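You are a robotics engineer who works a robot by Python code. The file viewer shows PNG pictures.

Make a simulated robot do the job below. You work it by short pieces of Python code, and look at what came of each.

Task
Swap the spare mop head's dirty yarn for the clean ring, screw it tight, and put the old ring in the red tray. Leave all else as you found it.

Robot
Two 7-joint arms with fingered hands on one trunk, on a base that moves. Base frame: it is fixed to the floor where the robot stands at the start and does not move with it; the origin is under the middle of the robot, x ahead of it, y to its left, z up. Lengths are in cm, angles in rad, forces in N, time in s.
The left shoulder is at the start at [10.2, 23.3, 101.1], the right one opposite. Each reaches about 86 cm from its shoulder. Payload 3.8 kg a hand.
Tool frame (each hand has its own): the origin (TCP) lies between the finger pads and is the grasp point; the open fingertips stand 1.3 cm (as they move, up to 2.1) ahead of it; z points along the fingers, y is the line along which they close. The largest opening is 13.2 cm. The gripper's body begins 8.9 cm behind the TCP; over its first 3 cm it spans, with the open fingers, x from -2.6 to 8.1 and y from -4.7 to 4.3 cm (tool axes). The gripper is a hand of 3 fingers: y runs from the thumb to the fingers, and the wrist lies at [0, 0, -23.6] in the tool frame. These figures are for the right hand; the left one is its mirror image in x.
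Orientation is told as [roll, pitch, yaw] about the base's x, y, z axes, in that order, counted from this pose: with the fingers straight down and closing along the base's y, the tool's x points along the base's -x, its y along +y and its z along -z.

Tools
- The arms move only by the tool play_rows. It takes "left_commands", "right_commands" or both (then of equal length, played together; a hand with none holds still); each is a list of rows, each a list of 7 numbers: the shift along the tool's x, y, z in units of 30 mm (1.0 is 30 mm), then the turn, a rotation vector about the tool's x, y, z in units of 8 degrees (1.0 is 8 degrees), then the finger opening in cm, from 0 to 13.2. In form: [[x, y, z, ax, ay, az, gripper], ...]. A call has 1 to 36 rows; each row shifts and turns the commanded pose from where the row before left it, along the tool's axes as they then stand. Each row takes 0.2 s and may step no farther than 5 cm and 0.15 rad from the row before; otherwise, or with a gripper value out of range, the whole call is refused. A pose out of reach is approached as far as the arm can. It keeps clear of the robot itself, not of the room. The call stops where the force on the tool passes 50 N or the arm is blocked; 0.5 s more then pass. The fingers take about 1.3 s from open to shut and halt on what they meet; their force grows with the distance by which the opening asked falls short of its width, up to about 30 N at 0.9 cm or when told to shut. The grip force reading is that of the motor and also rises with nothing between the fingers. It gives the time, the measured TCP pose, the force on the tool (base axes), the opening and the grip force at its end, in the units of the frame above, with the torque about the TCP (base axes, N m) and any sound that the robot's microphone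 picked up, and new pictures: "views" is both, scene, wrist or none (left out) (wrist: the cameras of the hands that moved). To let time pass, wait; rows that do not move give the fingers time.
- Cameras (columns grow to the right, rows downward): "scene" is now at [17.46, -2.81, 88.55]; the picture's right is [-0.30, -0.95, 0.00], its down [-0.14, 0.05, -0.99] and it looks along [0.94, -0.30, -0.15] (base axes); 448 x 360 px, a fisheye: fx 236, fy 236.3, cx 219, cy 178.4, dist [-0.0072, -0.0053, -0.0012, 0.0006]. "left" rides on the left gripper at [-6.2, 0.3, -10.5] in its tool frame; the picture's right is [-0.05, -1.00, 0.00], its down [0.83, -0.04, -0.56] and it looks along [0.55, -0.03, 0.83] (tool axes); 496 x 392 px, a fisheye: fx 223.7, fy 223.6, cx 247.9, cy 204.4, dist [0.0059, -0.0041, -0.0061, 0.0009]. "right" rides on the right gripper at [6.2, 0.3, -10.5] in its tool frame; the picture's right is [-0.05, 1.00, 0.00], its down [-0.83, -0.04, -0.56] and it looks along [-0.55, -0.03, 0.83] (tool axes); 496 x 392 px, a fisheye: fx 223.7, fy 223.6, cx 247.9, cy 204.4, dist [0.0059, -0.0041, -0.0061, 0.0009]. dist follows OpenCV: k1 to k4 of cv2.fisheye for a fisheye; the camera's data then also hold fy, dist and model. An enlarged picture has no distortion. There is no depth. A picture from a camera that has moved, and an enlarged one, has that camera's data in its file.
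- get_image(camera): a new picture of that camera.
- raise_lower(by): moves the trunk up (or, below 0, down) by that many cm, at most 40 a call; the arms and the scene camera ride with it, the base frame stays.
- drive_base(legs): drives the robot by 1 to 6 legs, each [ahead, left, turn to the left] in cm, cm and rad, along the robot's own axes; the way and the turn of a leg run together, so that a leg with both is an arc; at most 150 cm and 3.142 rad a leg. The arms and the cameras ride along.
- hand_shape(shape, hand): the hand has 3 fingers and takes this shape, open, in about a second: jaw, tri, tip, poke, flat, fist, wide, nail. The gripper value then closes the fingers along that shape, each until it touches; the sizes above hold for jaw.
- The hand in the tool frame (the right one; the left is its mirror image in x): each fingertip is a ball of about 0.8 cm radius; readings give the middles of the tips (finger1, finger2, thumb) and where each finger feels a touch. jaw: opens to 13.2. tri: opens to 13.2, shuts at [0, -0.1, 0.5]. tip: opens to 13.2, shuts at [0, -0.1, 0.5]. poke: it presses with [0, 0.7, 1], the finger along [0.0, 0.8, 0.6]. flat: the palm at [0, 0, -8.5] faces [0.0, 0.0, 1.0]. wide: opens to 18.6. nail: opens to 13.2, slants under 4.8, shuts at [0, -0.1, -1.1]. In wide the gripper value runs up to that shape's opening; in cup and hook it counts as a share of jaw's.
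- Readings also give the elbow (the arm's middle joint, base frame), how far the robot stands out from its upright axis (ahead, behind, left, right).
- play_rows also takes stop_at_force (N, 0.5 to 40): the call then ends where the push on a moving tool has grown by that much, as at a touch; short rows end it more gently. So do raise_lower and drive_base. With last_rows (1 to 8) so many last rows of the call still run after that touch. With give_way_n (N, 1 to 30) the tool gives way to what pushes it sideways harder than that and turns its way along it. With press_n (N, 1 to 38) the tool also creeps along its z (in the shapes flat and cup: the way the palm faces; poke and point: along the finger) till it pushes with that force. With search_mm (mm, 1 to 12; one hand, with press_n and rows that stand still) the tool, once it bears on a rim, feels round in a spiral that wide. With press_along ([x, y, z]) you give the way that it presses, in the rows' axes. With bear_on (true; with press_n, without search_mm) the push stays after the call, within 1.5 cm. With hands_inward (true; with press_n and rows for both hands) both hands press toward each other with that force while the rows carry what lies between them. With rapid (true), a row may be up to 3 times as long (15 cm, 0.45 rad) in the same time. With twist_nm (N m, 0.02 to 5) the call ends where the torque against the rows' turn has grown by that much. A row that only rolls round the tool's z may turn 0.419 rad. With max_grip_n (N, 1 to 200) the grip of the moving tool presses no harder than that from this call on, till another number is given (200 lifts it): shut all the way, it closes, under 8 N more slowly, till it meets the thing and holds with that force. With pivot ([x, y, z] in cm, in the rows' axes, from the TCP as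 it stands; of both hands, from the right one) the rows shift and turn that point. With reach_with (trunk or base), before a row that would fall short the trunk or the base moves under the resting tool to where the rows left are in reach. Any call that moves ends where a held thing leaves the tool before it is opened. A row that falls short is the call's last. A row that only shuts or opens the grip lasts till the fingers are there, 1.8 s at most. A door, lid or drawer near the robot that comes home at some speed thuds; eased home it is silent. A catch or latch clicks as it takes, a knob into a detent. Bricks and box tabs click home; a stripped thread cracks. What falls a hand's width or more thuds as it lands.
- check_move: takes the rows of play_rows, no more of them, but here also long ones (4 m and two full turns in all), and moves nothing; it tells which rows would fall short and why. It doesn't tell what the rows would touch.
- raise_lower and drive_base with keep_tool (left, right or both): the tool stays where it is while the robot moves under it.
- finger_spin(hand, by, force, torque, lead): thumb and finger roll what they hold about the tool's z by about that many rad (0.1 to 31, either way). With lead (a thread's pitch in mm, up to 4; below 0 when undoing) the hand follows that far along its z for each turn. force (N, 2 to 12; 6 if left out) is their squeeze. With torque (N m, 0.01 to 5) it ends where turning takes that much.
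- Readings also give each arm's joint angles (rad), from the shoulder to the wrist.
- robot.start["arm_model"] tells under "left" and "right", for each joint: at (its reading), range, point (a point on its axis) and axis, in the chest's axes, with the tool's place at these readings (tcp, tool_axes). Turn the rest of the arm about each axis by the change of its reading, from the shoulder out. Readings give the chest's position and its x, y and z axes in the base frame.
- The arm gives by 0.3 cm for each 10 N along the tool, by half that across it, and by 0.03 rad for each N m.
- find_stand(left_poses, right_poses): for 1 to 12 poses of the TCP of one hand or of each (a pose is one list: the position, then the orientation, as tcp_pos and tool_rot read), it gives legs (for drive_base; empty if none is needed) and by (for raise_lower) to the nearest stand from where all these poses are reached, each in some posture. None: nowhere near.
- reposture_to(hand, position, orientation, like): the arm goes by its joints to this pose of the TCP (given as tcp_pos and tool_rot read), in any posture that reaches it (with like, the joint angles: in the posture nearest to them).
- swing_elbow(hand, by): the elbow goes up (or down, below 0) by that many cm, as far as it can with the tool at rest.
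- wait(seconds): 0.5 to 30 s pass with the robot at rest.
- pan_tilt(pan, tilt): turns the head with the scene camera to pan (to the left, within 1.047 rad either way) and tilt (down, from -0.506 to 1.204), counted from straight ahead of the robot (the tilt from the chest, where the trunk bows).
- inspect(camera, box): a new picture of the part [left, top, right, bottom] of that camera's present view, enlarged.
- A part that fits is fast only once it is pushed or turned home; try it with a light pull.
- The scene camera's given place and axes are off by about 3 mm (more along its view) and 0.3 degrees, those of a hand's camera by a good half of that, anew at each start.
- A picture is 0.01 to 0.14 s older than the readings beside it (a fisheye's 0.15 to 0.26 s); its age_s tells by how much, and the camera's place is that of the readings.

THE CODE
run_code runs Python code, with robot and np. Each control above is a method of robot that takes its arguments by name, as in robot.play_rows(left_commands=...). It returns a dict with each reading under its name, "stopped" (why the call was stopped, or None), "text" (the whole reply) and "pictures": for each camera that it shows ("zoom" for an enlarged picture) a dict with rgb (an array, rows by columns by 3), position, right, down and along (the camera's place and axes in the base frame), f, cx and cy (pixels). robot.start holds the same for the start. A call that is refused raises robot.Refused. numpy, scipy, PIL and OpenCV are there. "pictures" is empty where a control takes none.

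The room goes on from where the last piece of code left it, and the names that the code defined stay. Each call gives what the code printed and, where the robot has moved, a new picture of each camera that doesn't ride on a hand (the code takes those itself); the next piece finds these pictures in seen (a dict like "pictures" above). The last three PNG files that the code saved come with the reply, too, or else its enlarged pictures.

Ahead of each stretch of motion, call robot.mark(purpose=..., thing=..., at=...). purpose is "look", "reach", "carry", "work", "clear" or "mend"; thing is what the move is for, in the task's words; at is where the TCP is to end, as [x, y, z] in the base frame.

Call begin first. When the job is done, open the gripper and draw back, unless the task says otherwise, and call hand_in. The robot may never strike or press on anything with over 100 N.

Request:
begin()

```text
The code runs in /workdir/runs/start0.
time: 0.0
left_tcp_pos: [43.71, 3.99, 97.63]
left_tool_rot: [-0.001, 0.002, -0.001]
left_force: [1.1, -0.8, 0.5]
left_moment: [-0.01, 0.02, -0.02]
left_opening: 13.22
left_grasp_force: 0.0
left_shape: jaw
left_fingertips: [[-1.2, 7.39, 0.46], [1.19, 7.44, 0.48], [-0.03, -7.56, 0.39]]
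left_joint angles: [2.356, 0.887, -1.082, 1.782, -1.182, 1.861, -0.054]
left_elbow: [39.53, 32.12, 111.93]
right_tcp_pos: [33.34, -28.58, 94.33]
right_tool_rot: [-0.001, -0.001, -0.001]
right_force: [-0.7, 0.0, -1.0]
right_moment: [-0.03, 0.01, -0.02]
right_opening: 13.2
right_grasp_force: 0.2
right_shape: jaw
right_fingertips: [[1.19, 7.39, 0.47], [-1.16, 7.36, 0.49], [-0.06, -7.5, 0.36]]
right_joint angles: [0.864, 2.178, 0.188, 2.274, -0.846, 1.548, 2.478]
right_elbow: [13.54, -50.71, 117.12]
trunk travel left (down, up): [-30.0, 18.2]
robot x, y, heading: [-0.14, 0.15, 0.001]
stands out: [52.5, 28.9, 38.4, 58.4]
chest position: [5.54, -0.04, 100.18]
chest axes: [[0.8433, 0.0, -0.5375], [0.0, 1.0, 0.0], [0.5375, 0.0, 0.8433]]
head pan, tilt: [-0.307, 0.152]
at 0 s; pictures: scene
```

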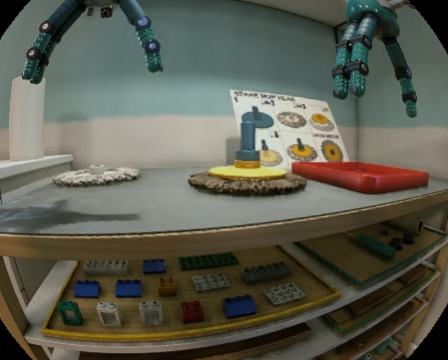

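```python
from PIL import Image
import json
print(robot.start.keys())
print({k:v for k,v in robot.start['pictures']['scene'].items() if k!='rgb'})
print(robot.start['arm_model'])
def save(p,name,scale=1):
    im=Image.fromarray(np.asarray(p['rgb']).astype(np.uint8))
    if scale!=1: im=im.resize((int(im.width*scale),int(im.height*scale)),Image.LANCZOS)
    im.save(name)
r=robot.inspect(camera='scene',box=[220,80,350,180]); save(r['pictures']['zoom'],'z1.png'); print(r['text'])
r=robot.inspect(camera='scene',box=[180,100,320,205]); save(r['pictures']['zoom'],'z2.png')
r=robot.inspect(camera='scene',box=[40,135,160,215]); save(r['pictures']['zoom'],'z3.png')
```

```text
dict_keys(['stopped', 'text', 'time', 'left_tcp_pos', 'left_tool_rot', 'left_force', 'left_moment', 'left_opening', 'left_grasp_force', 'left_shape', 'left_fingertips', 'left_joint angles', 'left_elbow', 'right_tcp_pos', 'right_tool_rot', 'right_force', 'right_moment', 'right_opening', 'right_grasp_force', 'right_shape', 'right_fingertips', 'right_joint angles', 'right_elbow', 'trunk travel left (down, up)', 'robot x, y, heading', 'stands out', 'chest position', 'chest axes', 'head pan, tilt', 'pictures', 'arm_model'])
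{'position': array([17.46, -2.81, 88.55]), 'right': array([-0.3026, -0.9531,  0.    ]), 'down': array([-0.144 ,  0.0457, -0.9885]), 'along': array([ 0.9422, -0.2991, -0.151 ]), 'f': 236.0, 'cx': 219.0, 'cy': 178.4, 'fy': 236.3, 'dist': array([-0.0072, -0.0053, -0.0012,  0.0006]), 'model': 'fisheye', 'age_s': 0.183}
{'left': {'at': [2.35637, 0.88628, -1.08228, 1.78128, -1.18159, 1.86, -0.05341], 'range': [[-1.15192, 2.96706], [-0.40143, 2.56563], [-2.56563, 2.56563], [0.03491, 2.51327], [-2.86234, 2.86234], [-2.00713, 2.00713], [-3.00197, 3.00197]], 'point': [[2.0, 17.39, 0.0], [3.44, 23.26, 3.33], [9.14, 26.69, 10.35], [22.47, 32.02, 28.02], [23.13, 23.37, 32.94], [20.91, 4.01, 38.37], [23.87, 4.01, 33.73]], 'axis': [[0.0, -0.9553, -0.2955], [-0.7073, -0.2089, 0.6754], [-0.5888, -0.3545, -0.7264], [0.8081, -0.2432, -0.5365], [0.1098, 0.957, -0.2685], [0.842, 0.054, 0.5367], [-0.5375, 0.0003, 0.8432]], 'slides': [False, False, False, False, False, False, False], 'tcp': [33.62, 4.0, 18.44], 'tool_axes': [[-0.8432, -0.0007, -0.5375], [-0.0004, 1.0, -0.0006], [0.5375, -0.0003, -0.8432]]}, 'right': {'at': [0.86394, 2.178, 0.18815, 2.27469, -0.84736, 1.54793, 2.47749], 'range': [[-1.15192, 2.96706], [-0.40143, 2.56563], [-2.56563, 2.56563], [0.03491, 2.51327], [-2.86234, 2.86234], [-2.00713, 2.00713], [-3.00197, 3.00197]], 'point': [[2.0, -17.39, 0.0], [3.55, -24.08, 0.68], [1.33, -32.33, 5.22], [-2.38, -50.65, 18.2], [3.13, -44.49, 23.78], [13.89, -28.55, 30.09], [16.85, -28.55, 25.45]], 'axis': [[0.0, -0.9553, 0.2955], [-0.6494, -0.2247, -0.7264], [-0.2299, -0.8526, 0.4693], [-0.8335, 0.4214, 0.3573], [0.5318, 0.7873, 0.3119], [-0.6641, 0.6163, -0.4234], [0.5376, 0.0001, -0.8432]], 'slides': [False, False, False, False, False, False, False], 'tcp': [26.6, -28.55, 10.16], 'tool_axes':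 [[-0.8432, -0.0001, -0.5376], [-0.0001, 1.0, 0.0], [0.5376, 0.0001, -0.8432]]}}
2.85 times; it has an f, cx and cy of its own
at 0 s; pictures: z1.png, z2.png, z3.png
```

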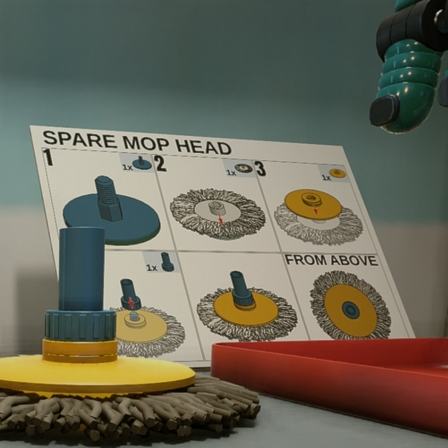

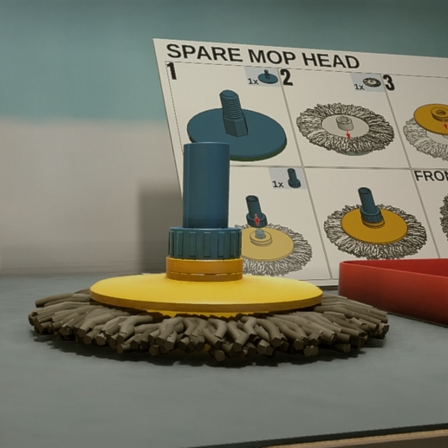

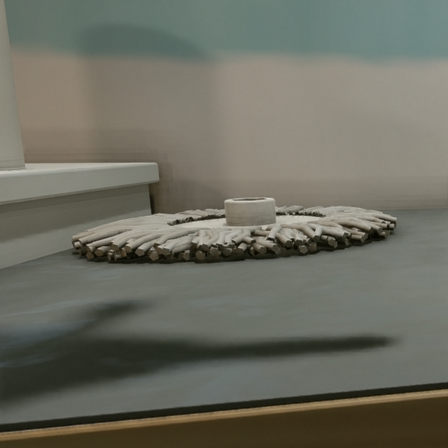

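```python
r=robot.inspect(camera='scene',box=[228,105,290,165]); save(r['pictures']['zoom'],'z1.png',2); print(r['text'])
r=robot.inspect(camera='scene',box=[270,100,335,165]); save(r['pictures']['zoom'],'z2.png',2)
L=robot.get_image(camera='left')['pictures']['left']; R=robot.get_image(camera='right')['pictures']['right']
save({'rgb':np.hstack([L['rgb'],R['rgb']])},'z3.png',1.6)
for p in (L,R): print({k:v for k,v in p.items() if k!='rgb'})
```

```text
6.69 times; it has an f, cx and cy of its own
{'position': array([ 49.98,   4.26, 108.14]), 'right': array([ 0.0537, -0.9985,  0.001 ]), 'down': array([-0.8306, -0.0442,  0.5552]), 'along': array([-0.5543, -0.0306, -0.8317]), 'f': 223.7, 'cx': 247.9, 'cy': 204.4, 'fy': 223.6, 'dist': array([ 0.0059, -0.0041, -0.0061,  0.0009]), 'model': 'fisheye', 'age_s': 0.219}
{'position': array([ 27.2 , -28.24, 105.1 ]), 'right': array([5.080e-02, 9.988e-01, 6.000e-04]), 'down': array([ 0.8312, -0.0426,  0.5543]), 'along': array([ 0.5535, -0.0277, -0.8324]), 'f': 223.7, 'cx': 247.9, 'cy': 204.4, 'fy': 223.6, 'dist': array([ 0.0059, -0.0041, -0.0061,  0.0009]), 'model': 'fisheye', 'age_s': 0.183}
at 0 s; pictures: z1.png, z2.png, z3.png
```

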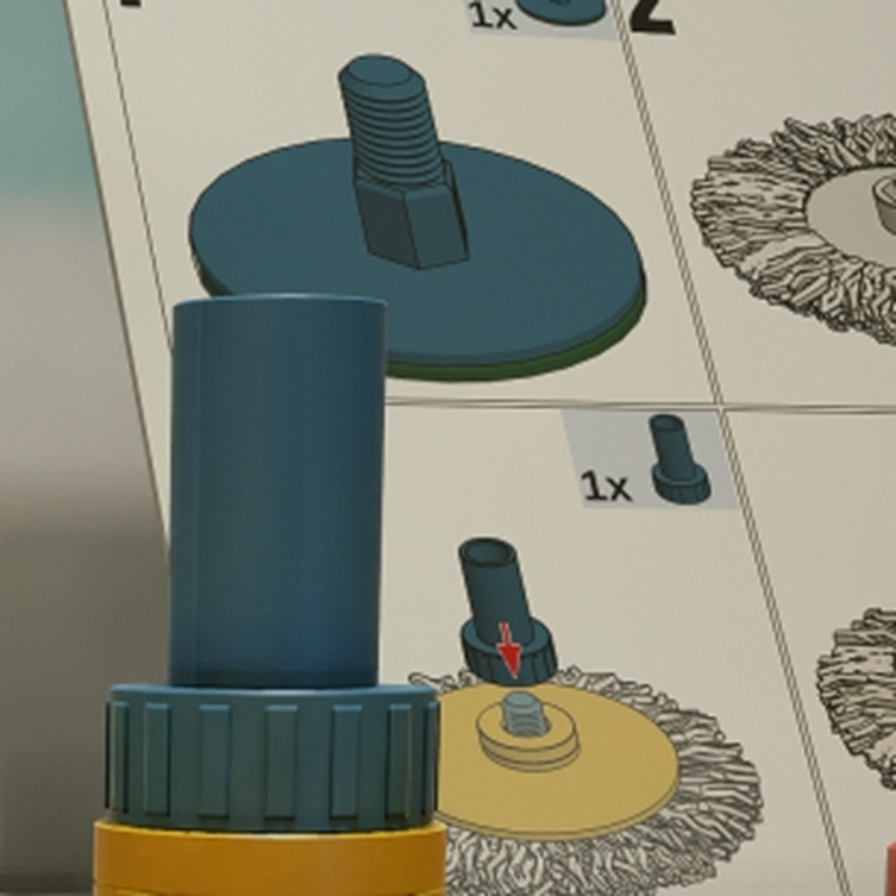

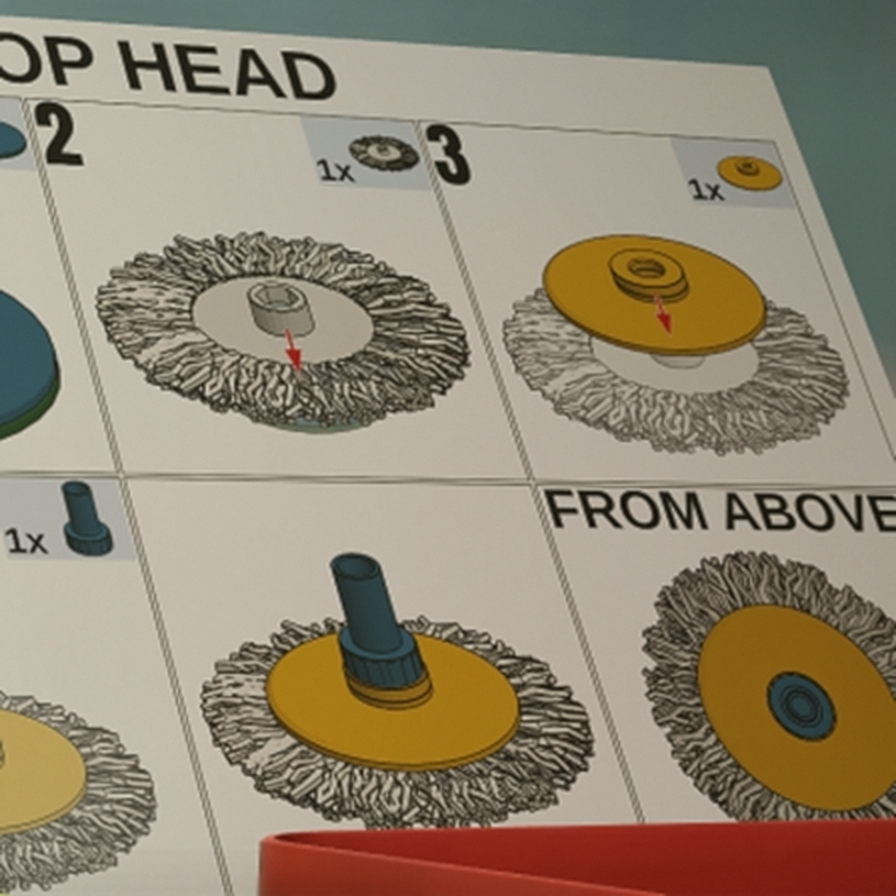

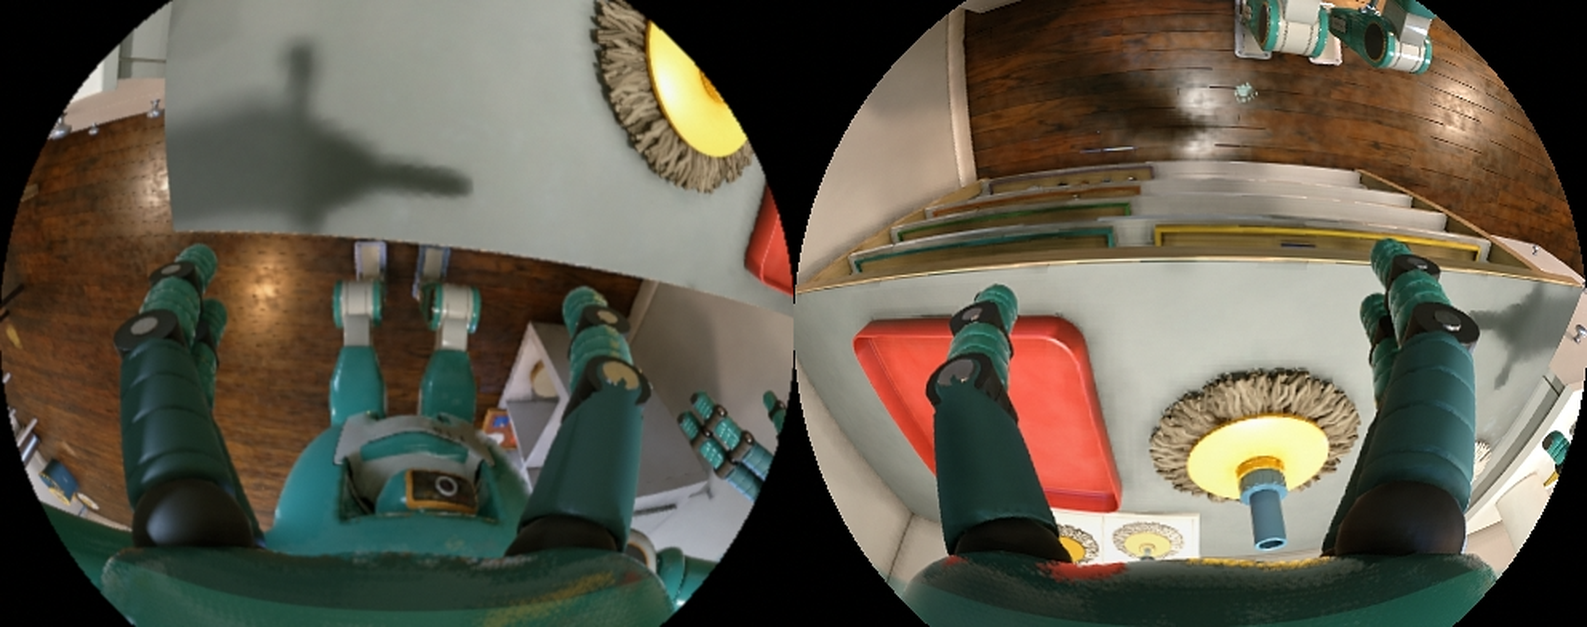

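```python
import cv2
from scipy.spatial.transform import Rotation as Rot
from scipy.optimize import least_squares
def ray(p,u,v):
    f=p['f']; fy=p.get('fy',f)
    x=(u-p['cx'])/f; y=(v-p['cy'])/fy
    if p.get('model')=='fisheye':
        td=np.hypot(x,y); k=p['dist']; t=td
        for _ in range(20):
            g=t*(1+k[0]*t**2+k[1]*t**4+k[2]*t**6+k[3]*t**8)-td
            dg=1+3*k[0]*t**2+5*k[1]*t**4+7*k[2]*t**6+9*k[3]*t**8
            t-=g/dg
        s=np.sin(t)/td if td>1e-9 else 1
        d=np.array([x*s,y*s,np.cos(t)])
    else: d=np.array([x,y,1.])
    w=d[0]*np.array(p['right'])+d[1]*np.array(p['down'])+d[2]*np.array(p['along'])
    return w/np.linalg.norm(w)
def proj(p,X):
    X=np.atleast_2d(X)-np.array(p['position'])
    x=X@np.array(p['right']); y=X@np.array(p['down']); z=X@np.array(p['along'])
    f=p['f']; fy=p.get('fy',f)
    if p.get('model')=='fisheye':
        r=np.hypot(x,y); t=np.arctan2(r,z); k=p['dist']
        td=t*(1+k[0]*t**2+k[1]*t**4+k[2]*t**6+k[3]*t**8)
        return np.c_[p['cx']+f*td*x/np.maximum(r,1e-9),p['cy']+fy*td*y/np.maximum(r,1e-9)]
    return np.c_[p['cx']+f*x/z,p['cy']+fy*y/z]
def onz(p,u,v,z):
    d=ray(p,u,v); o=np.array(p['position']); return o+d*(z-o[2])/d[2]
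def tri(*obs):
    A=np.zeros((3,3)); b=np.zeros(3)
    for p,u,v in obs:
        d=ray(p,u,v); M=np.eye(3)-np.outer(d,d); A+=M; b+=M@np.array(p['position'])
    X=np.linalg.solve(A,b)
    return X,[np.linalg.norm(np.cross(X-np.array(p['position']),ray(p,u,v))) for p,u,v in obs]
def zoom(cam,box,name=None,scale=2):
    p=robot.inspect(camera=cam,box=[int(b) for b in box])['pictures']['zoom']
    if name: save(p,name,scale)
    return p
S0=robot.start['pictures']['scene']
zR=zoom('right',[215,220,365,355],'z1.png')
zS=zoom('scene',[180,100,320,205],'z2.png')
zL=zoom('left',[360,0,496,130],'z3.png')
for p in (zR,zS,zL): print(p['rgb'].shape,{k:v for k,v in p.items() if k!='rgb'})
```

```text
(496, 496, 3) {'position': array([ 27.2 , -28.24, 105.1 ]), 'right': array([5.080e-02, 9.988e-01, 6.000e-04]), 'down': array([ 0.8312, -0.0426,  0.5543]), 'along': array([ 0.5535, -0.0277, -0.8324]), 'f': 564.7, 'cx': 99.0, 'cy': -27.3, 'age_s': 0.183}
(448, 448, 3) {'position': array([17.46, -2.81, 88.55]), 'right': array([-0.3026, -0.9531,  0.    ]), 'down': array([-0.144 ,  0.0457, -0.9885]), 'along': array([ 0.9422, -0.2991, -0.151 ]), 'f': 688.6, 'cx': 119.4, 'cy': 309.5, 'age_s': 0.183}
(496, 496, 3) {'position': array([ 49.98,   4.26, 108.14]), 'right': array([ 0.0537, -0.9985,  0.001 ]), 'down': array([-0.8306, -0.0442,  0.5552]), 'along': array([-0.5543, -0.0306, -0.8317]), 'f': 280.9, 'cx': -106.6, 'cy': 602.3, 'age_s': 0.219}
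at 0 s; pictures: z1.png, z2.png, z3.png
```

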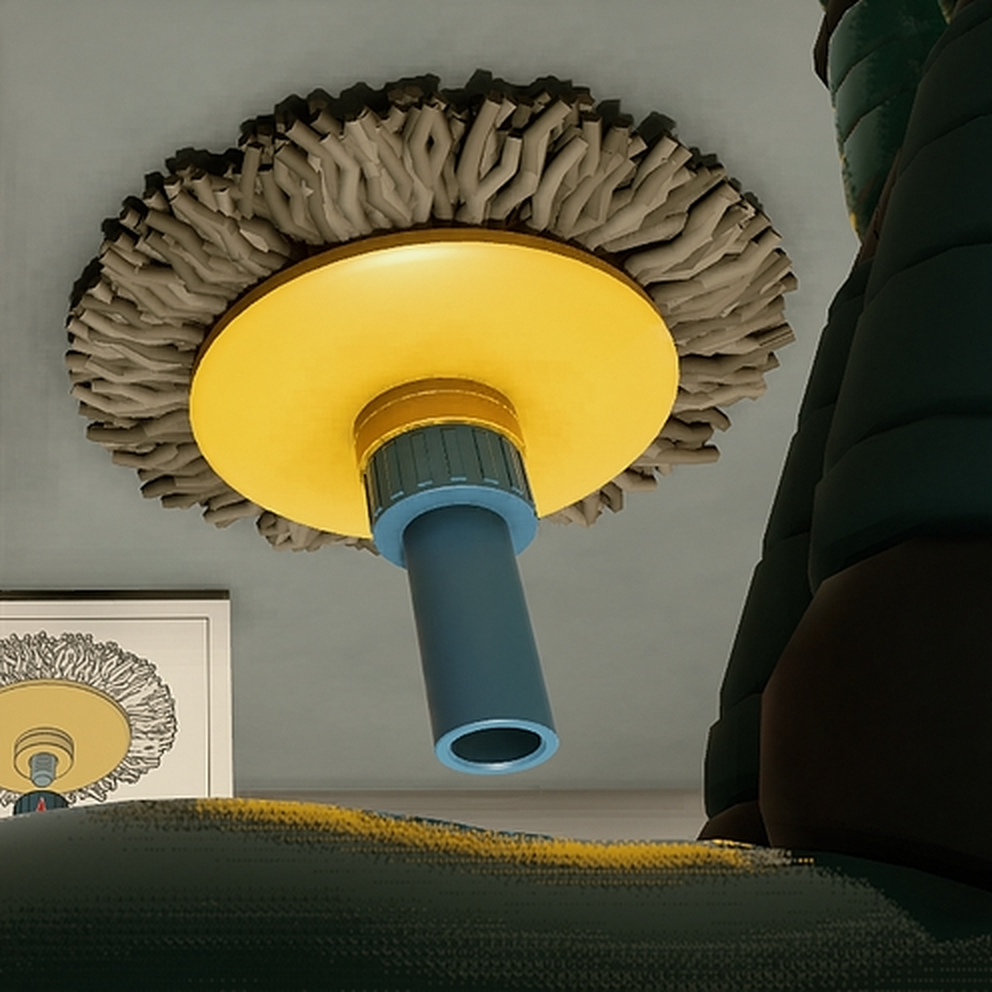

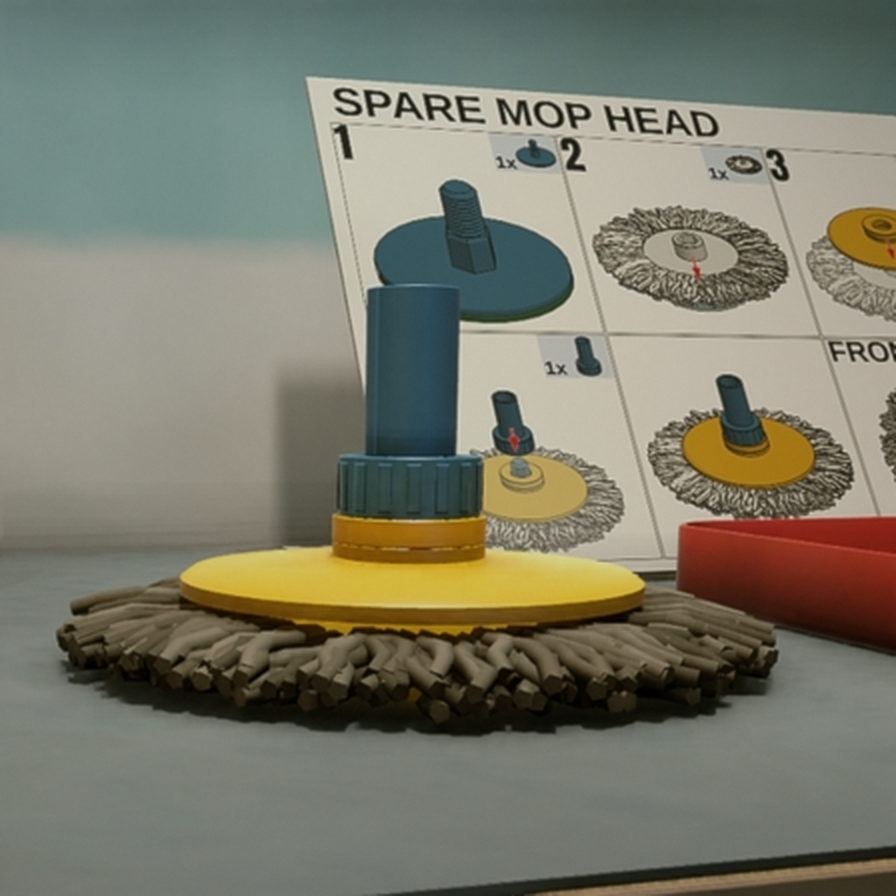

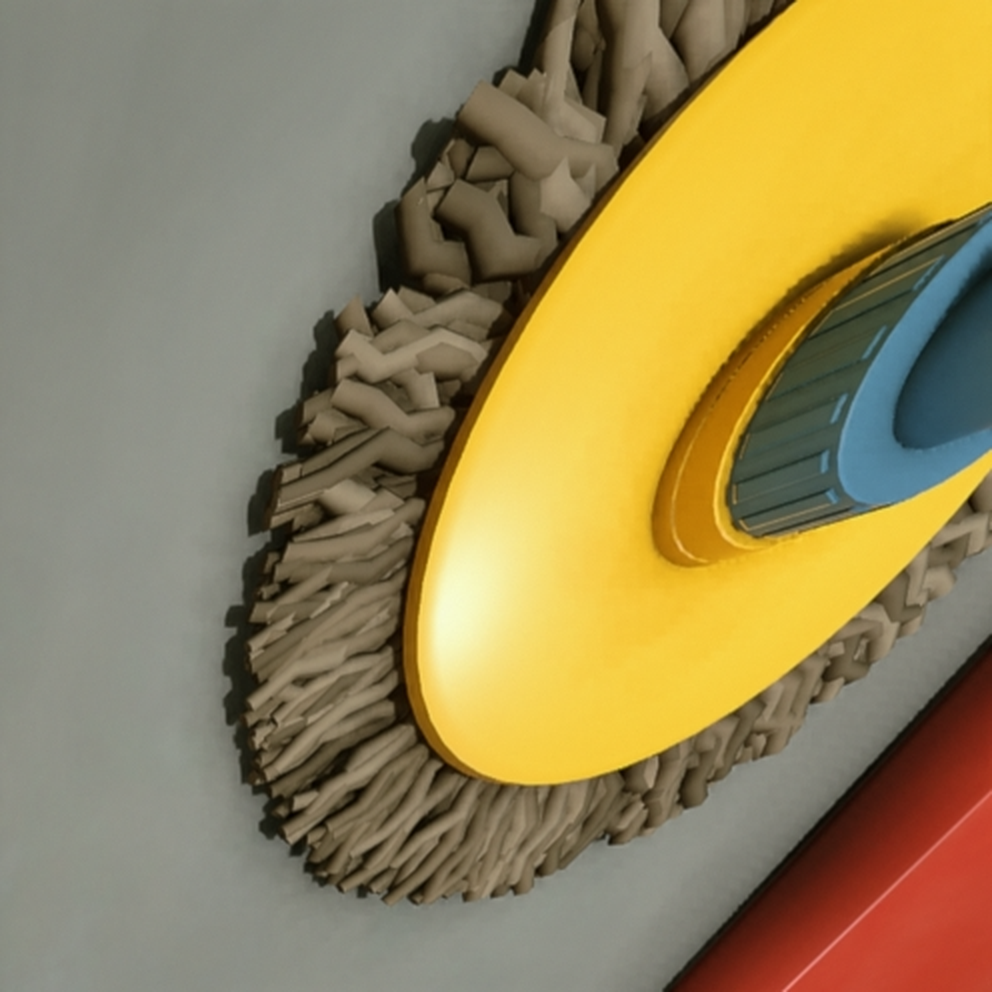

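```python
T,e=tri((zR,497/2,746/2),(zS,414/2,287/2)); print('top',T,e)
T2,e=tri((zR,454/2,527/2),(zS,410/2,460/2)); print('collar top',T2,e)
def cyl_from_side(p,u,v,c):
    # point on the ray nearest to the vertical axis c: radius and height
    d=ray(p,u,v); o=np.array(p['position']); t=((c[0]-o[0])*d[0]+(c[1]-o[1])*d[1])/(d[0]**2+d[1]**2)
    X=o+t*d; return round(np.hypot(X[0]-c[0],X[1]-c[1]),2),round(X[2],2)
c=T[:2]
for n,(u,v) in dict(topL=(368,290),topR=(460,290),tubeBL=(366,455),colL=(337,460),colR=(484,460),colBL=(337,514),hubL=(332,516),hubR=(485,518),hubBL=(332,556),discL=(180,580),discR=(646,585),discLB=(180,594),yarnL=(56,635),yarnR=(778,645)).items():
    print(n,cyl_from_side(zS,u/2,v/2,c))
def fitcircle(obs,x0):
    # obs list of (p,u,v); x0 = cx,cy,z,r
    def res(x):
        out=[]
        for p,u,v in obs:
            X=onz(p,u,v,x[2]); out.append(np.hypot(X[0]-x[0],X[1]-x[1])-x[3])
        return out
    s=least_squares(res,x0); return s.x,np.round(s.fun,2)
obs=[(zR,u/2,v/2) for u,v in [(190,400),(240,309),(330,259),(450,241),(560,257),(640,297),(679,370),(640,455),(560,509),(330,533),(240,492)]]+[(zL,u/2,v/2) for u,v in [(790,3),(640,163),(520,330),(440,510),(416,640),(440,745),(530,785),(680,745),(850,620)]]
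print(fitcircle(obs,[c[0],c[1],84,6]))
```

```text
top [ 60.11431634 -22.38586504  92.55351606] [np.float64(0.046232094784291716), np.float64(0.04623209478432762)]
collar top [ 60.20598255 -22.39321119  86.87812299] [np.float64(0.051938908430241904), np.float64(0.05193890843024701)]
topL (np.float64(1.48), np.float64(92.43))
topR (np.float64(1.53), np.float64(92.4))
tubeBL (np.float64(1.47), np.float64(87.01))
colL (np.float64(2.44), np.float64(86.84))
colR (np.float64(2.45), np.float64(86.86))
colBL (np.float64(2.43), np.float64(85.01))
hubL (np.float64(2.59), np.float64(84.95))
hubR (np.float64(2.54), np.float64(84.93))
hubBL (np.float64(2.58), np.float64(83.58))
discL (np.float64(7.75), np.float64(82.82))
discR (np.float64(7.79), np.float64(82.89))
discLB (np.float64(7.75), np.float64(82.34))
yarnL (np.float64(11.91), np.float64(81.14))
yarnR (np.float64(11.85), np.float64(81.29))
(array([ 60.52388117, -22.37610719,  82.79880282,   7.87268044]), array([-0.06,  0.11,  0.19,  0.06, -0.03,  0.04,  0.07,  0.04,  0.1 ,
        0.11, -0.11, -0.03, -0.09,  0.  , -0.06, -0.08, -0.02, -0.12,
       -0.01, -0.11]))
at 0 s; pictures: none, as the robot has not moved
```

```python
zR2=zoom('right',[20,170,220,340],'z1.png')
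zS2=zoom('scene',[280,130,440,230],'z2.png')
zS3=zoom('scene',[0,120,150,250],'z3.png')
```

```text
at 0 s; pictures: z1.png, z2.png, z3.png
```

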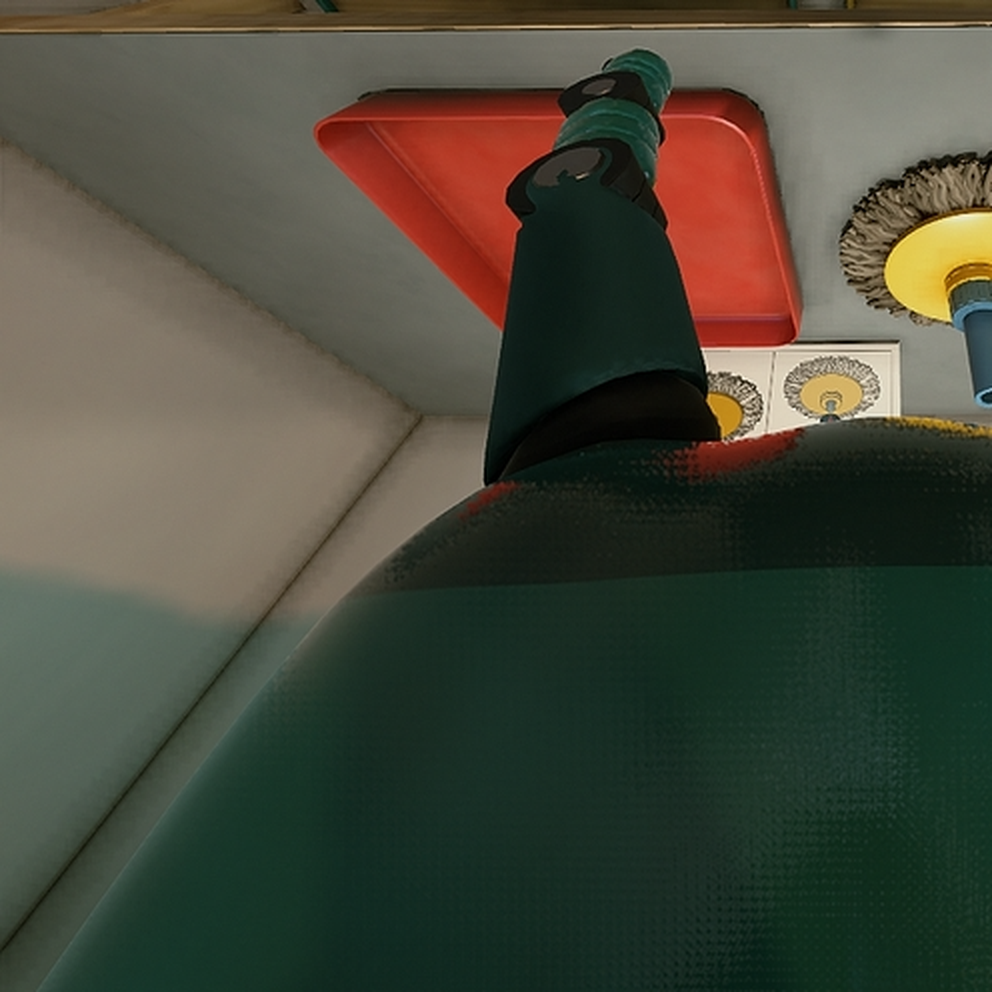

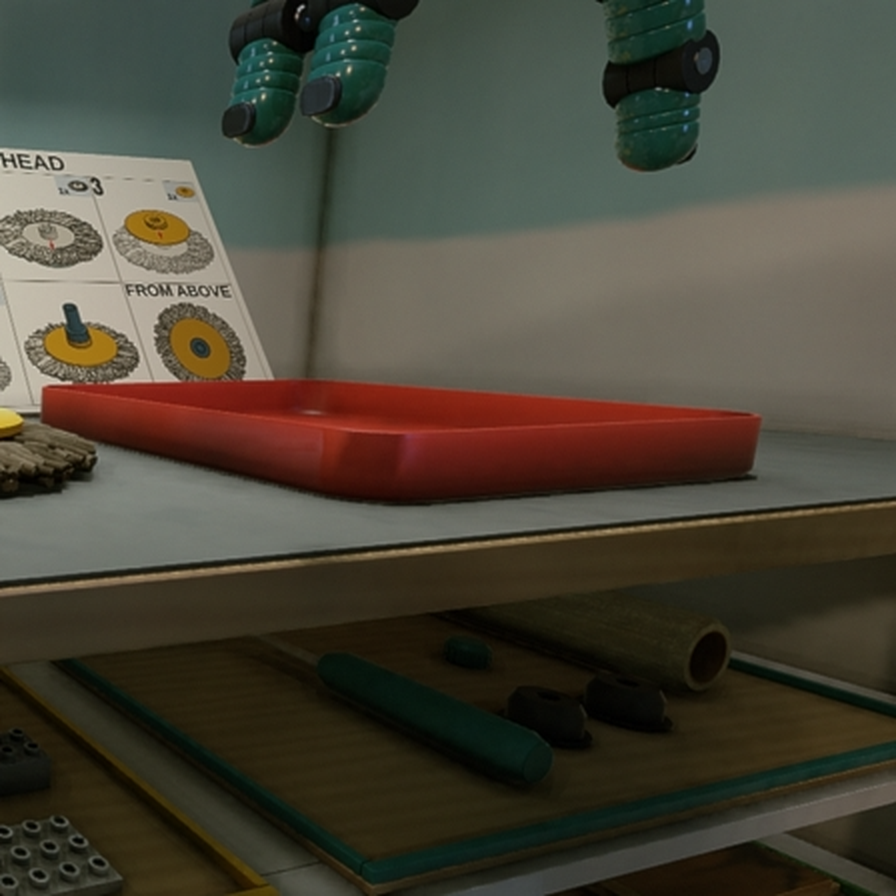

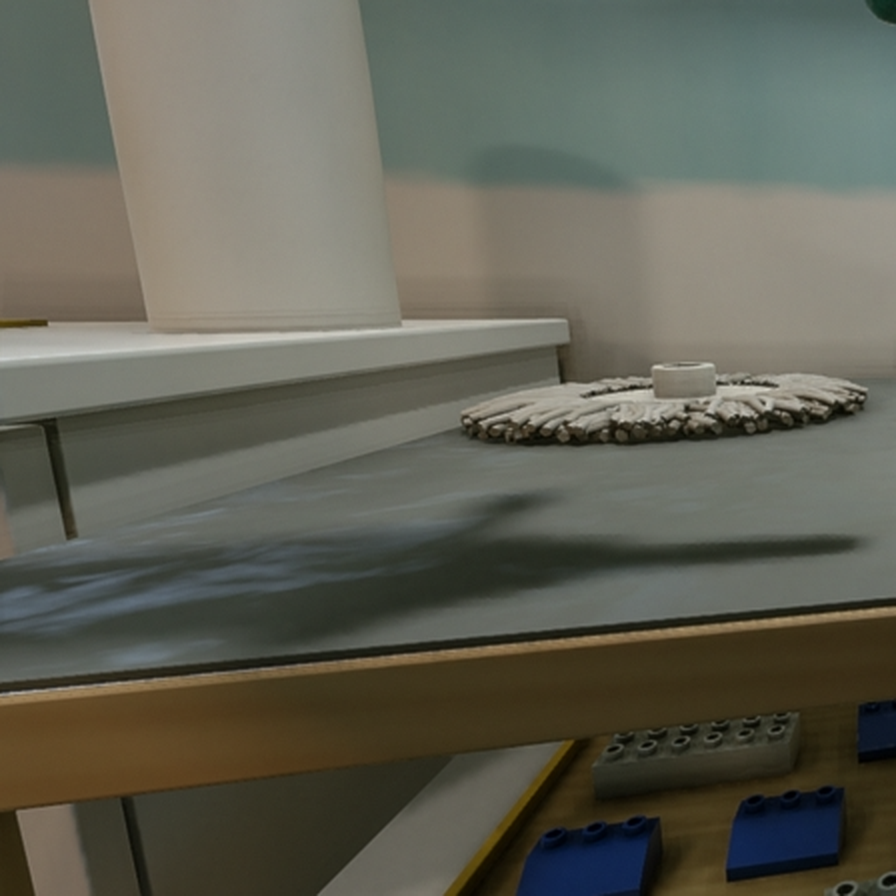

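```python
for z in (79.5,80,80.5):
    print(z,'edge R',onz(zR2,100/2,33/2,z).round(1),onz(zR2,900/2,28/2,z).round(1),'edge S',onz(zS2,20/2,579/2,z).round(1),onz(zS2,880/2,499/2,z).round(1),onz(zS3,20/2,682/2,z).round(1),onz(zS3,880/2,599/2,z).round(1))
    print('  edge L',onz(L,172/1.6,230/1.6,z).round(1),onz(L,450/1.6,243/1.6,z).round(1),onz(L,168/1.6,10/1.6,z).round(1))
for z in (82.5,83):
    print('tray',[onz(zR2,u/2,v/2,z).round(1) for u,v in [(316,130),(745,130),(795,340)]],[onz(zS2,u/2,v/2,z).round(1) for u,v in [(760,416),(390,433),(42,388),(300,380)]])
# clean ring: angular size
a=ray(zS3,460/2,420/2); b=ray(zS3,868/2,395/2); ang=np.arccos(a@b); D=11.9/np.sin(ang/2); m=(a+b)/np.linalg.norm(a+b); print(S0['position']+m*D)
c2=(S0['position']+m*D)[:2]
for n,(u,v) in dict(tl=(651,365),tr=(714,364),bl=(653,395)).items(): print(n,cyl_from_side(zS3,u/2,v/2,c2))
```

```text
79.5 edge R [ 35.9 -81.2  79.5] [ 38.2 -28.   79.5] edge S [ 40.1 -18.3  79.5] [ 37.5 -67.9  79.5] [41.7 16.8 79.5] [40.9 -2.4 79.5]
  edge L [40.7 24.9 79.5] [39.7 -0.9 79.5] [61.8 24.1 79.5]
80 edge R [ 35.7 -80.2  80. ] [ 38. -28.  80.] edge S [ 38.8 -17.5  80. ] [ 36.4 -64.3  80. ] [40.4 15.7 80. ] [39.6 -2.4 80. ]
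  edge L [40.9 24.5 80. ] [39.9 -0.8 80. ] [61.6 23.7 80. ]
80.5 edge R [ 35.5 -79.1  80.5] [ 37.8 -28.   80.5] edge S [ 37.6 -16.6  80.5] [ 35.2 -60.7  80.5] [39.  14.6 80.5] [38.3 -2.4 80.5]
  edge L [41.1 24.2 80.5] [40.1 -0.7 80.5] [61.4 23.4 80.5]
tray [array([ 42.4, -68.1,  82.5]), array([ 43.9, -38.9,  82.5]), array([ 71.7, -40.3,  82.5])] [array([ 45.8, -77.6,  82.5]), array([ 47.5, -46.7,  82.5]), array([ 78.3, -46. ,  82.5]), array([ 78.5, -77.9,  82.5])]
tray [array([ 42. , -67.3,  83. ]), array([ 43.5, -38.6,  83. ]), array([ 70.7, -40. ,  83. ])] [array([ 43.4, -71.4,  83. ]), array([ 45., -43.,  83.]), array([ 73.2, -42.4,  83. ]), array([ 73.5, -71.7,  83. ])]
[77.77823712 10.30009409 80.68703974]
tl (np.float64(1.86), np.float64(83.62))
tr (np.float64(1.88), np.float64(83.52))
bl (np.float64(1.91), np.float64(81.59))
at 0 s; pictures: none, as the robot has not moved
```

```python
R0=np.diag([-1.,1,-1])
def rpy2R(r): return Rot.from_euler('xyz',r).as_matrix()@R0
def R2rpy(R): return Rot.from_matrix(R@R0).as_euler('xyz')
Lp=[[77.8,10.3,83.2,0,0,0],[60.2,-22.4,85,0,0,0],[60.2,-22.4,95,0,0,0],[52,8,84,0,0,0]]
Rp=[[60.2,-22.4,86,0,0,0],[60.2,-22.4,100,0,0,0],[57,-54,84,0,0,0]]
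print(robot.find_stand(left_poses=Lp,right_poses=Rp))
print(robot.find_stand(left_poses=Lp[:1]))
zl=zoom('left',[190,130,330,270],'z1.png'); zr=zoom('right',[260,0,410,110],'z2.png')
```

```text
{'stopped': None, 'text': 'legs: [[7.5, -7.5, 0.0], [0.0, 0.0, -0.262]]\nby: 0.0', 'legs': [[7.5, -7.5, 0.0], [0.0, 0.0, -0.262]], 'by': 0.0, 'pictures': {}}
{'stopped': None, 'text': 'legs: [[7.5, 0.0, 0.0], [0.0, 0.0, -0.524]]\nby: 0.0', 'legs': [[7.5, 0.0, 0.0], [0.0, 0.0, -0.524]], 'by': 0.0, 'pictures': {}}
at 0 s; pictures: scene, z1.png, z2.png
```

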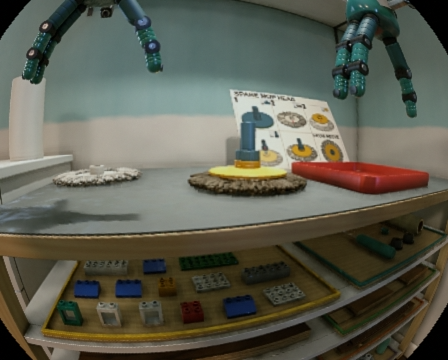

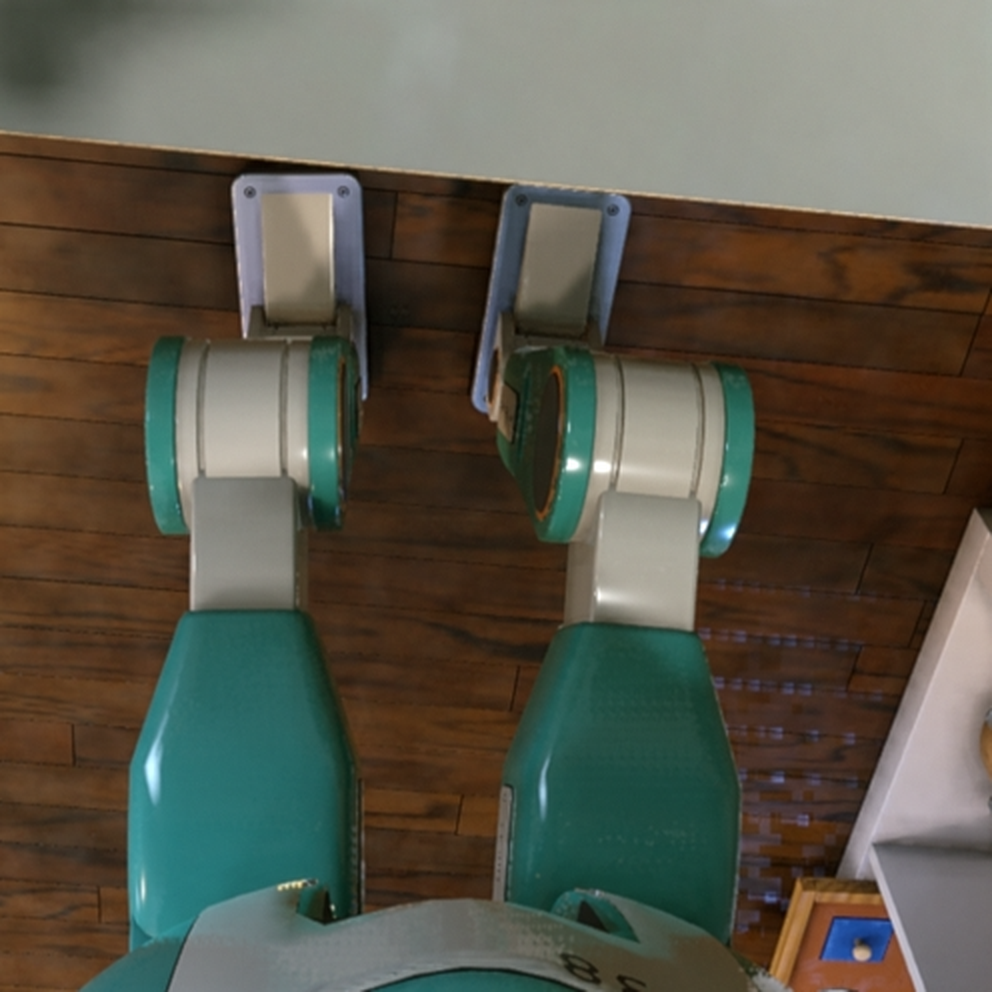

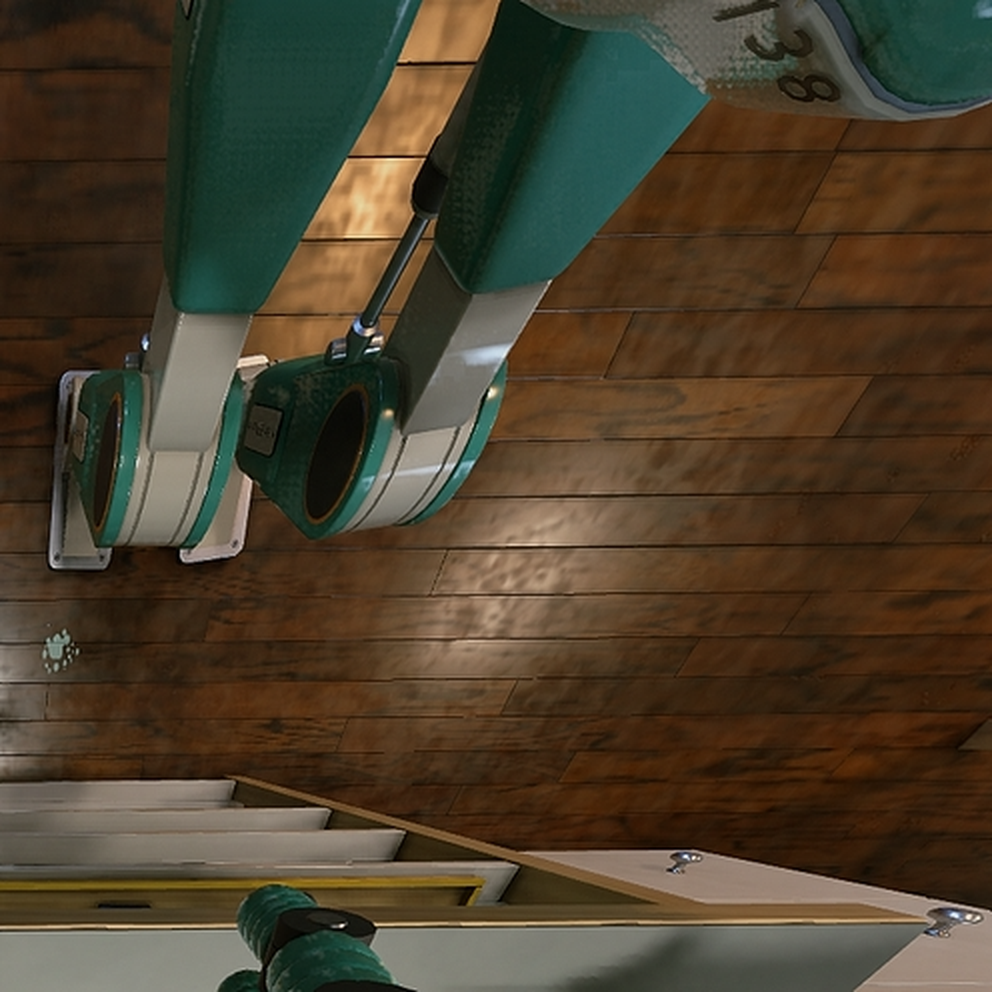

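```python
print('toe',onz(zr,80/2,569/2,2).round(1),onz(zl,565/2,187/2,2).round(1))
print('knee',tri((zl,650/2,495/2),(zr,182/2,450/2)))
for z in (38,42,46): print(onz(zr,150/2,546/2,z).round(1),onz(zl,660/2,358/2,z).round(1))
AM=robot.start['arm_model']
def fk_chest(h,q):
    m=AM[h]; T=np.eye(4); pts=[]
    for i in range(7):
        a=np.array(m['axis'][i]); a=a/np.linalg.norm(a); p=np.array(m['point'][i])
        pts.append(T[:3,:3]@p+T[:3,3])
        Ri=Rot.from_rotvec(a*(q[i]-m['at'][i])).as_matrix(); Ti=np.eye(4); Ti[:3,:3]=Ri; Ti[:3,3]=p-Ri@p
        T=T@Ti
    return T[:3,:3]@np.array(m['tcp'])+T[:3,3], T[:3,:3]@np.array(m['tool_axes']).T, np.array(pts)
def chest(st): return np.array(st['chest position']),np.array(st['chest axes']).T
def fk(h,q,ch):
    p,Rm,pts=fk_chest(h,q); return ch[0]+ch[1]@p, ch[1]@Rm, ch[0]+pts@ch[1].T
st=robot.start
for h in('left','right'):
    p,Rm,pts=fk(h,st[h+'_joint angles'],chest(st)); print(p.round(2),R2rpy(Rm).round(3)); print(pts.round(1))
def ik(h,P,Rt,ch,q0,w=0.02):
    rg=np.array(AM[h]['range']); q0=np.clip(q0,rg[:,0]+1e-3,rg[:,1]-1e-3)
    def res(q):
        p,Rm,_=fk(h,q,ch)
        return np.r_[p-P,30*Rot.from_matrix(Rt.T@Rm).as_rotvec(),w*(q-q0)]
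    s=least_squares(res,q0,bounds=(rg[:,0],rg[:,1]))
    return s.x,np.linalg.norm(s.fun[:6])
```

```text
toe [ 10.4 -10.1   2. ] [ 10.9 -10.1   2. ]
knee (array([ 10.94262401, -10.10504465,  45.9950898 ]), [np.float64(0.33602522204579155), np.float64(0.3360252220457898)])
[14.9 -9.4 38. ] [ 15.  -11.4  38. ]
[ 15.6 -10.5  42. ] [ 17.  -10.5  42. ]
[ 16.3 -11.7  46. ] [19.  -9.6 46. ]
[43.81  4.01 97.66] [ 0.001 -0.     0.   ]
[[  7.2  17.4  99.1]
 [ 10.2  23.2 101.1]
 [ 18.8  26.7 104. ]
 [ 39.5  32.  111.7]
 [ 42.7  23.4 115.5]
 [ 43.8   4.  121.3]
 [ 43.8   4.  115.8]]
[ 33.42 -28.58  94.46] [ 0.001  0.001 -0.001]
[[  7.2 -17.4  99.1]
 [  8.9 -24.1  98.8]
 [  9.5 -32.4 103.9]
 [ 13.3 -50.7 116.8]
 [ 21.  -44.5 118.6]
 [ 33.4 -28.6 118.1]
 [ 33.4 -28.6 112.6]]
at 0 s; pictures: none, as the robot has not moved
```

```python
def show(r,keys=None):
    print(r['text'])
robot.mark(purpose='reach',thing='spare mop head',at=[47,-38,106])
st=robot.raise_lower(by=12); show(st)
```

```text
time: 2.1
left_tcp_pos: [43.86, 4.1, 109.65]
left_tool_rot: [0.0, 0.005, 0.0]
left_force: [0.2, 0.3, -0.4]
left_moment: [0.02, 0.01, -0.01]
left_opening: 13.22
left_grasp_force: 0.1
left_shape: jaw
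left_fingertips: [[-1.2, 7.39, 0.46], [1.19, 7.44, 0.48], [-0.03, -7.56, 0.39]]
left_joint angles: [2.054, 0.771, -0.949, 1.674, -1.293, 1.948, -0.122]
left_elbow: [37.37, 30.66, 121.59]
right_tcp_pos: [33.35, -28.7, 106.34]
right_tool_rot: [0.001, 0.003, 0.001]
right_force: [-0.4, 0.4, -0.6]
right_moment: [0.0, 0.02, -0.01]
right_opening: 13.2
right_grasp_force: 0.1
right_shape: jaw
right_fingertips: [[1.19, 7.39, 0.47], [-1.16, 7.36, 0.49], [-0.06, -7.5, 0.36]]
right_joint angles: [0.478, 2.491, 0.124, 2.18, -0.684, 1.26, 2.182]
right_elbow: [8.78, -43.71, 137.23]
trunk travel left (down, up): [-42.0, 6.2]
robot x, y, heading: [-0.13, 0.15, 0.001]
stands out: [52.6, 28.0, 37.6, 51.4]
chest position: [2.6, -0.02, 112.15]
chest axes: [[0.9335, 0.0001, -0.3585], [0.0, 1.0, 0.0001], [0.3585, -0.0001, 0.9335]]
head pan, tilt: [-0.307, 0.152]
at 2 s; pictures: scene
```

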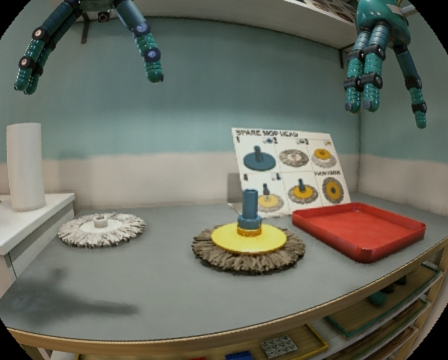

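```python
S1=seen['scene']; print({k:v for k,v in S1.items() if k!='rgb'})
save(S1,'z1.png',3)
zc=zoom('scene',[50,195,150,260],'z2.png'); zm=zoom('scene',[185,175,315,285],'z3.png')
```

```text
{'position': array([ 19.08,  -2.82, 101.64]), 'right': array([-0.3025, -0.9531,  0.    ]), 'down': array([-0.1445,  0.0458, -0.9884]), 'along': array([ 0.9421, -0.299 , -0.1516]), 'f': 236.0, 'cx': 219.0, 'cy': 178.4, 'fy': 236.3, 'dist': array([-0.0072, -0.0053, -0.0012,  0.0006]), 'model': 'fisheye', 'age_s': 0.182}
at 2 s; pictures: z1.png, z2.png, z3.png
```

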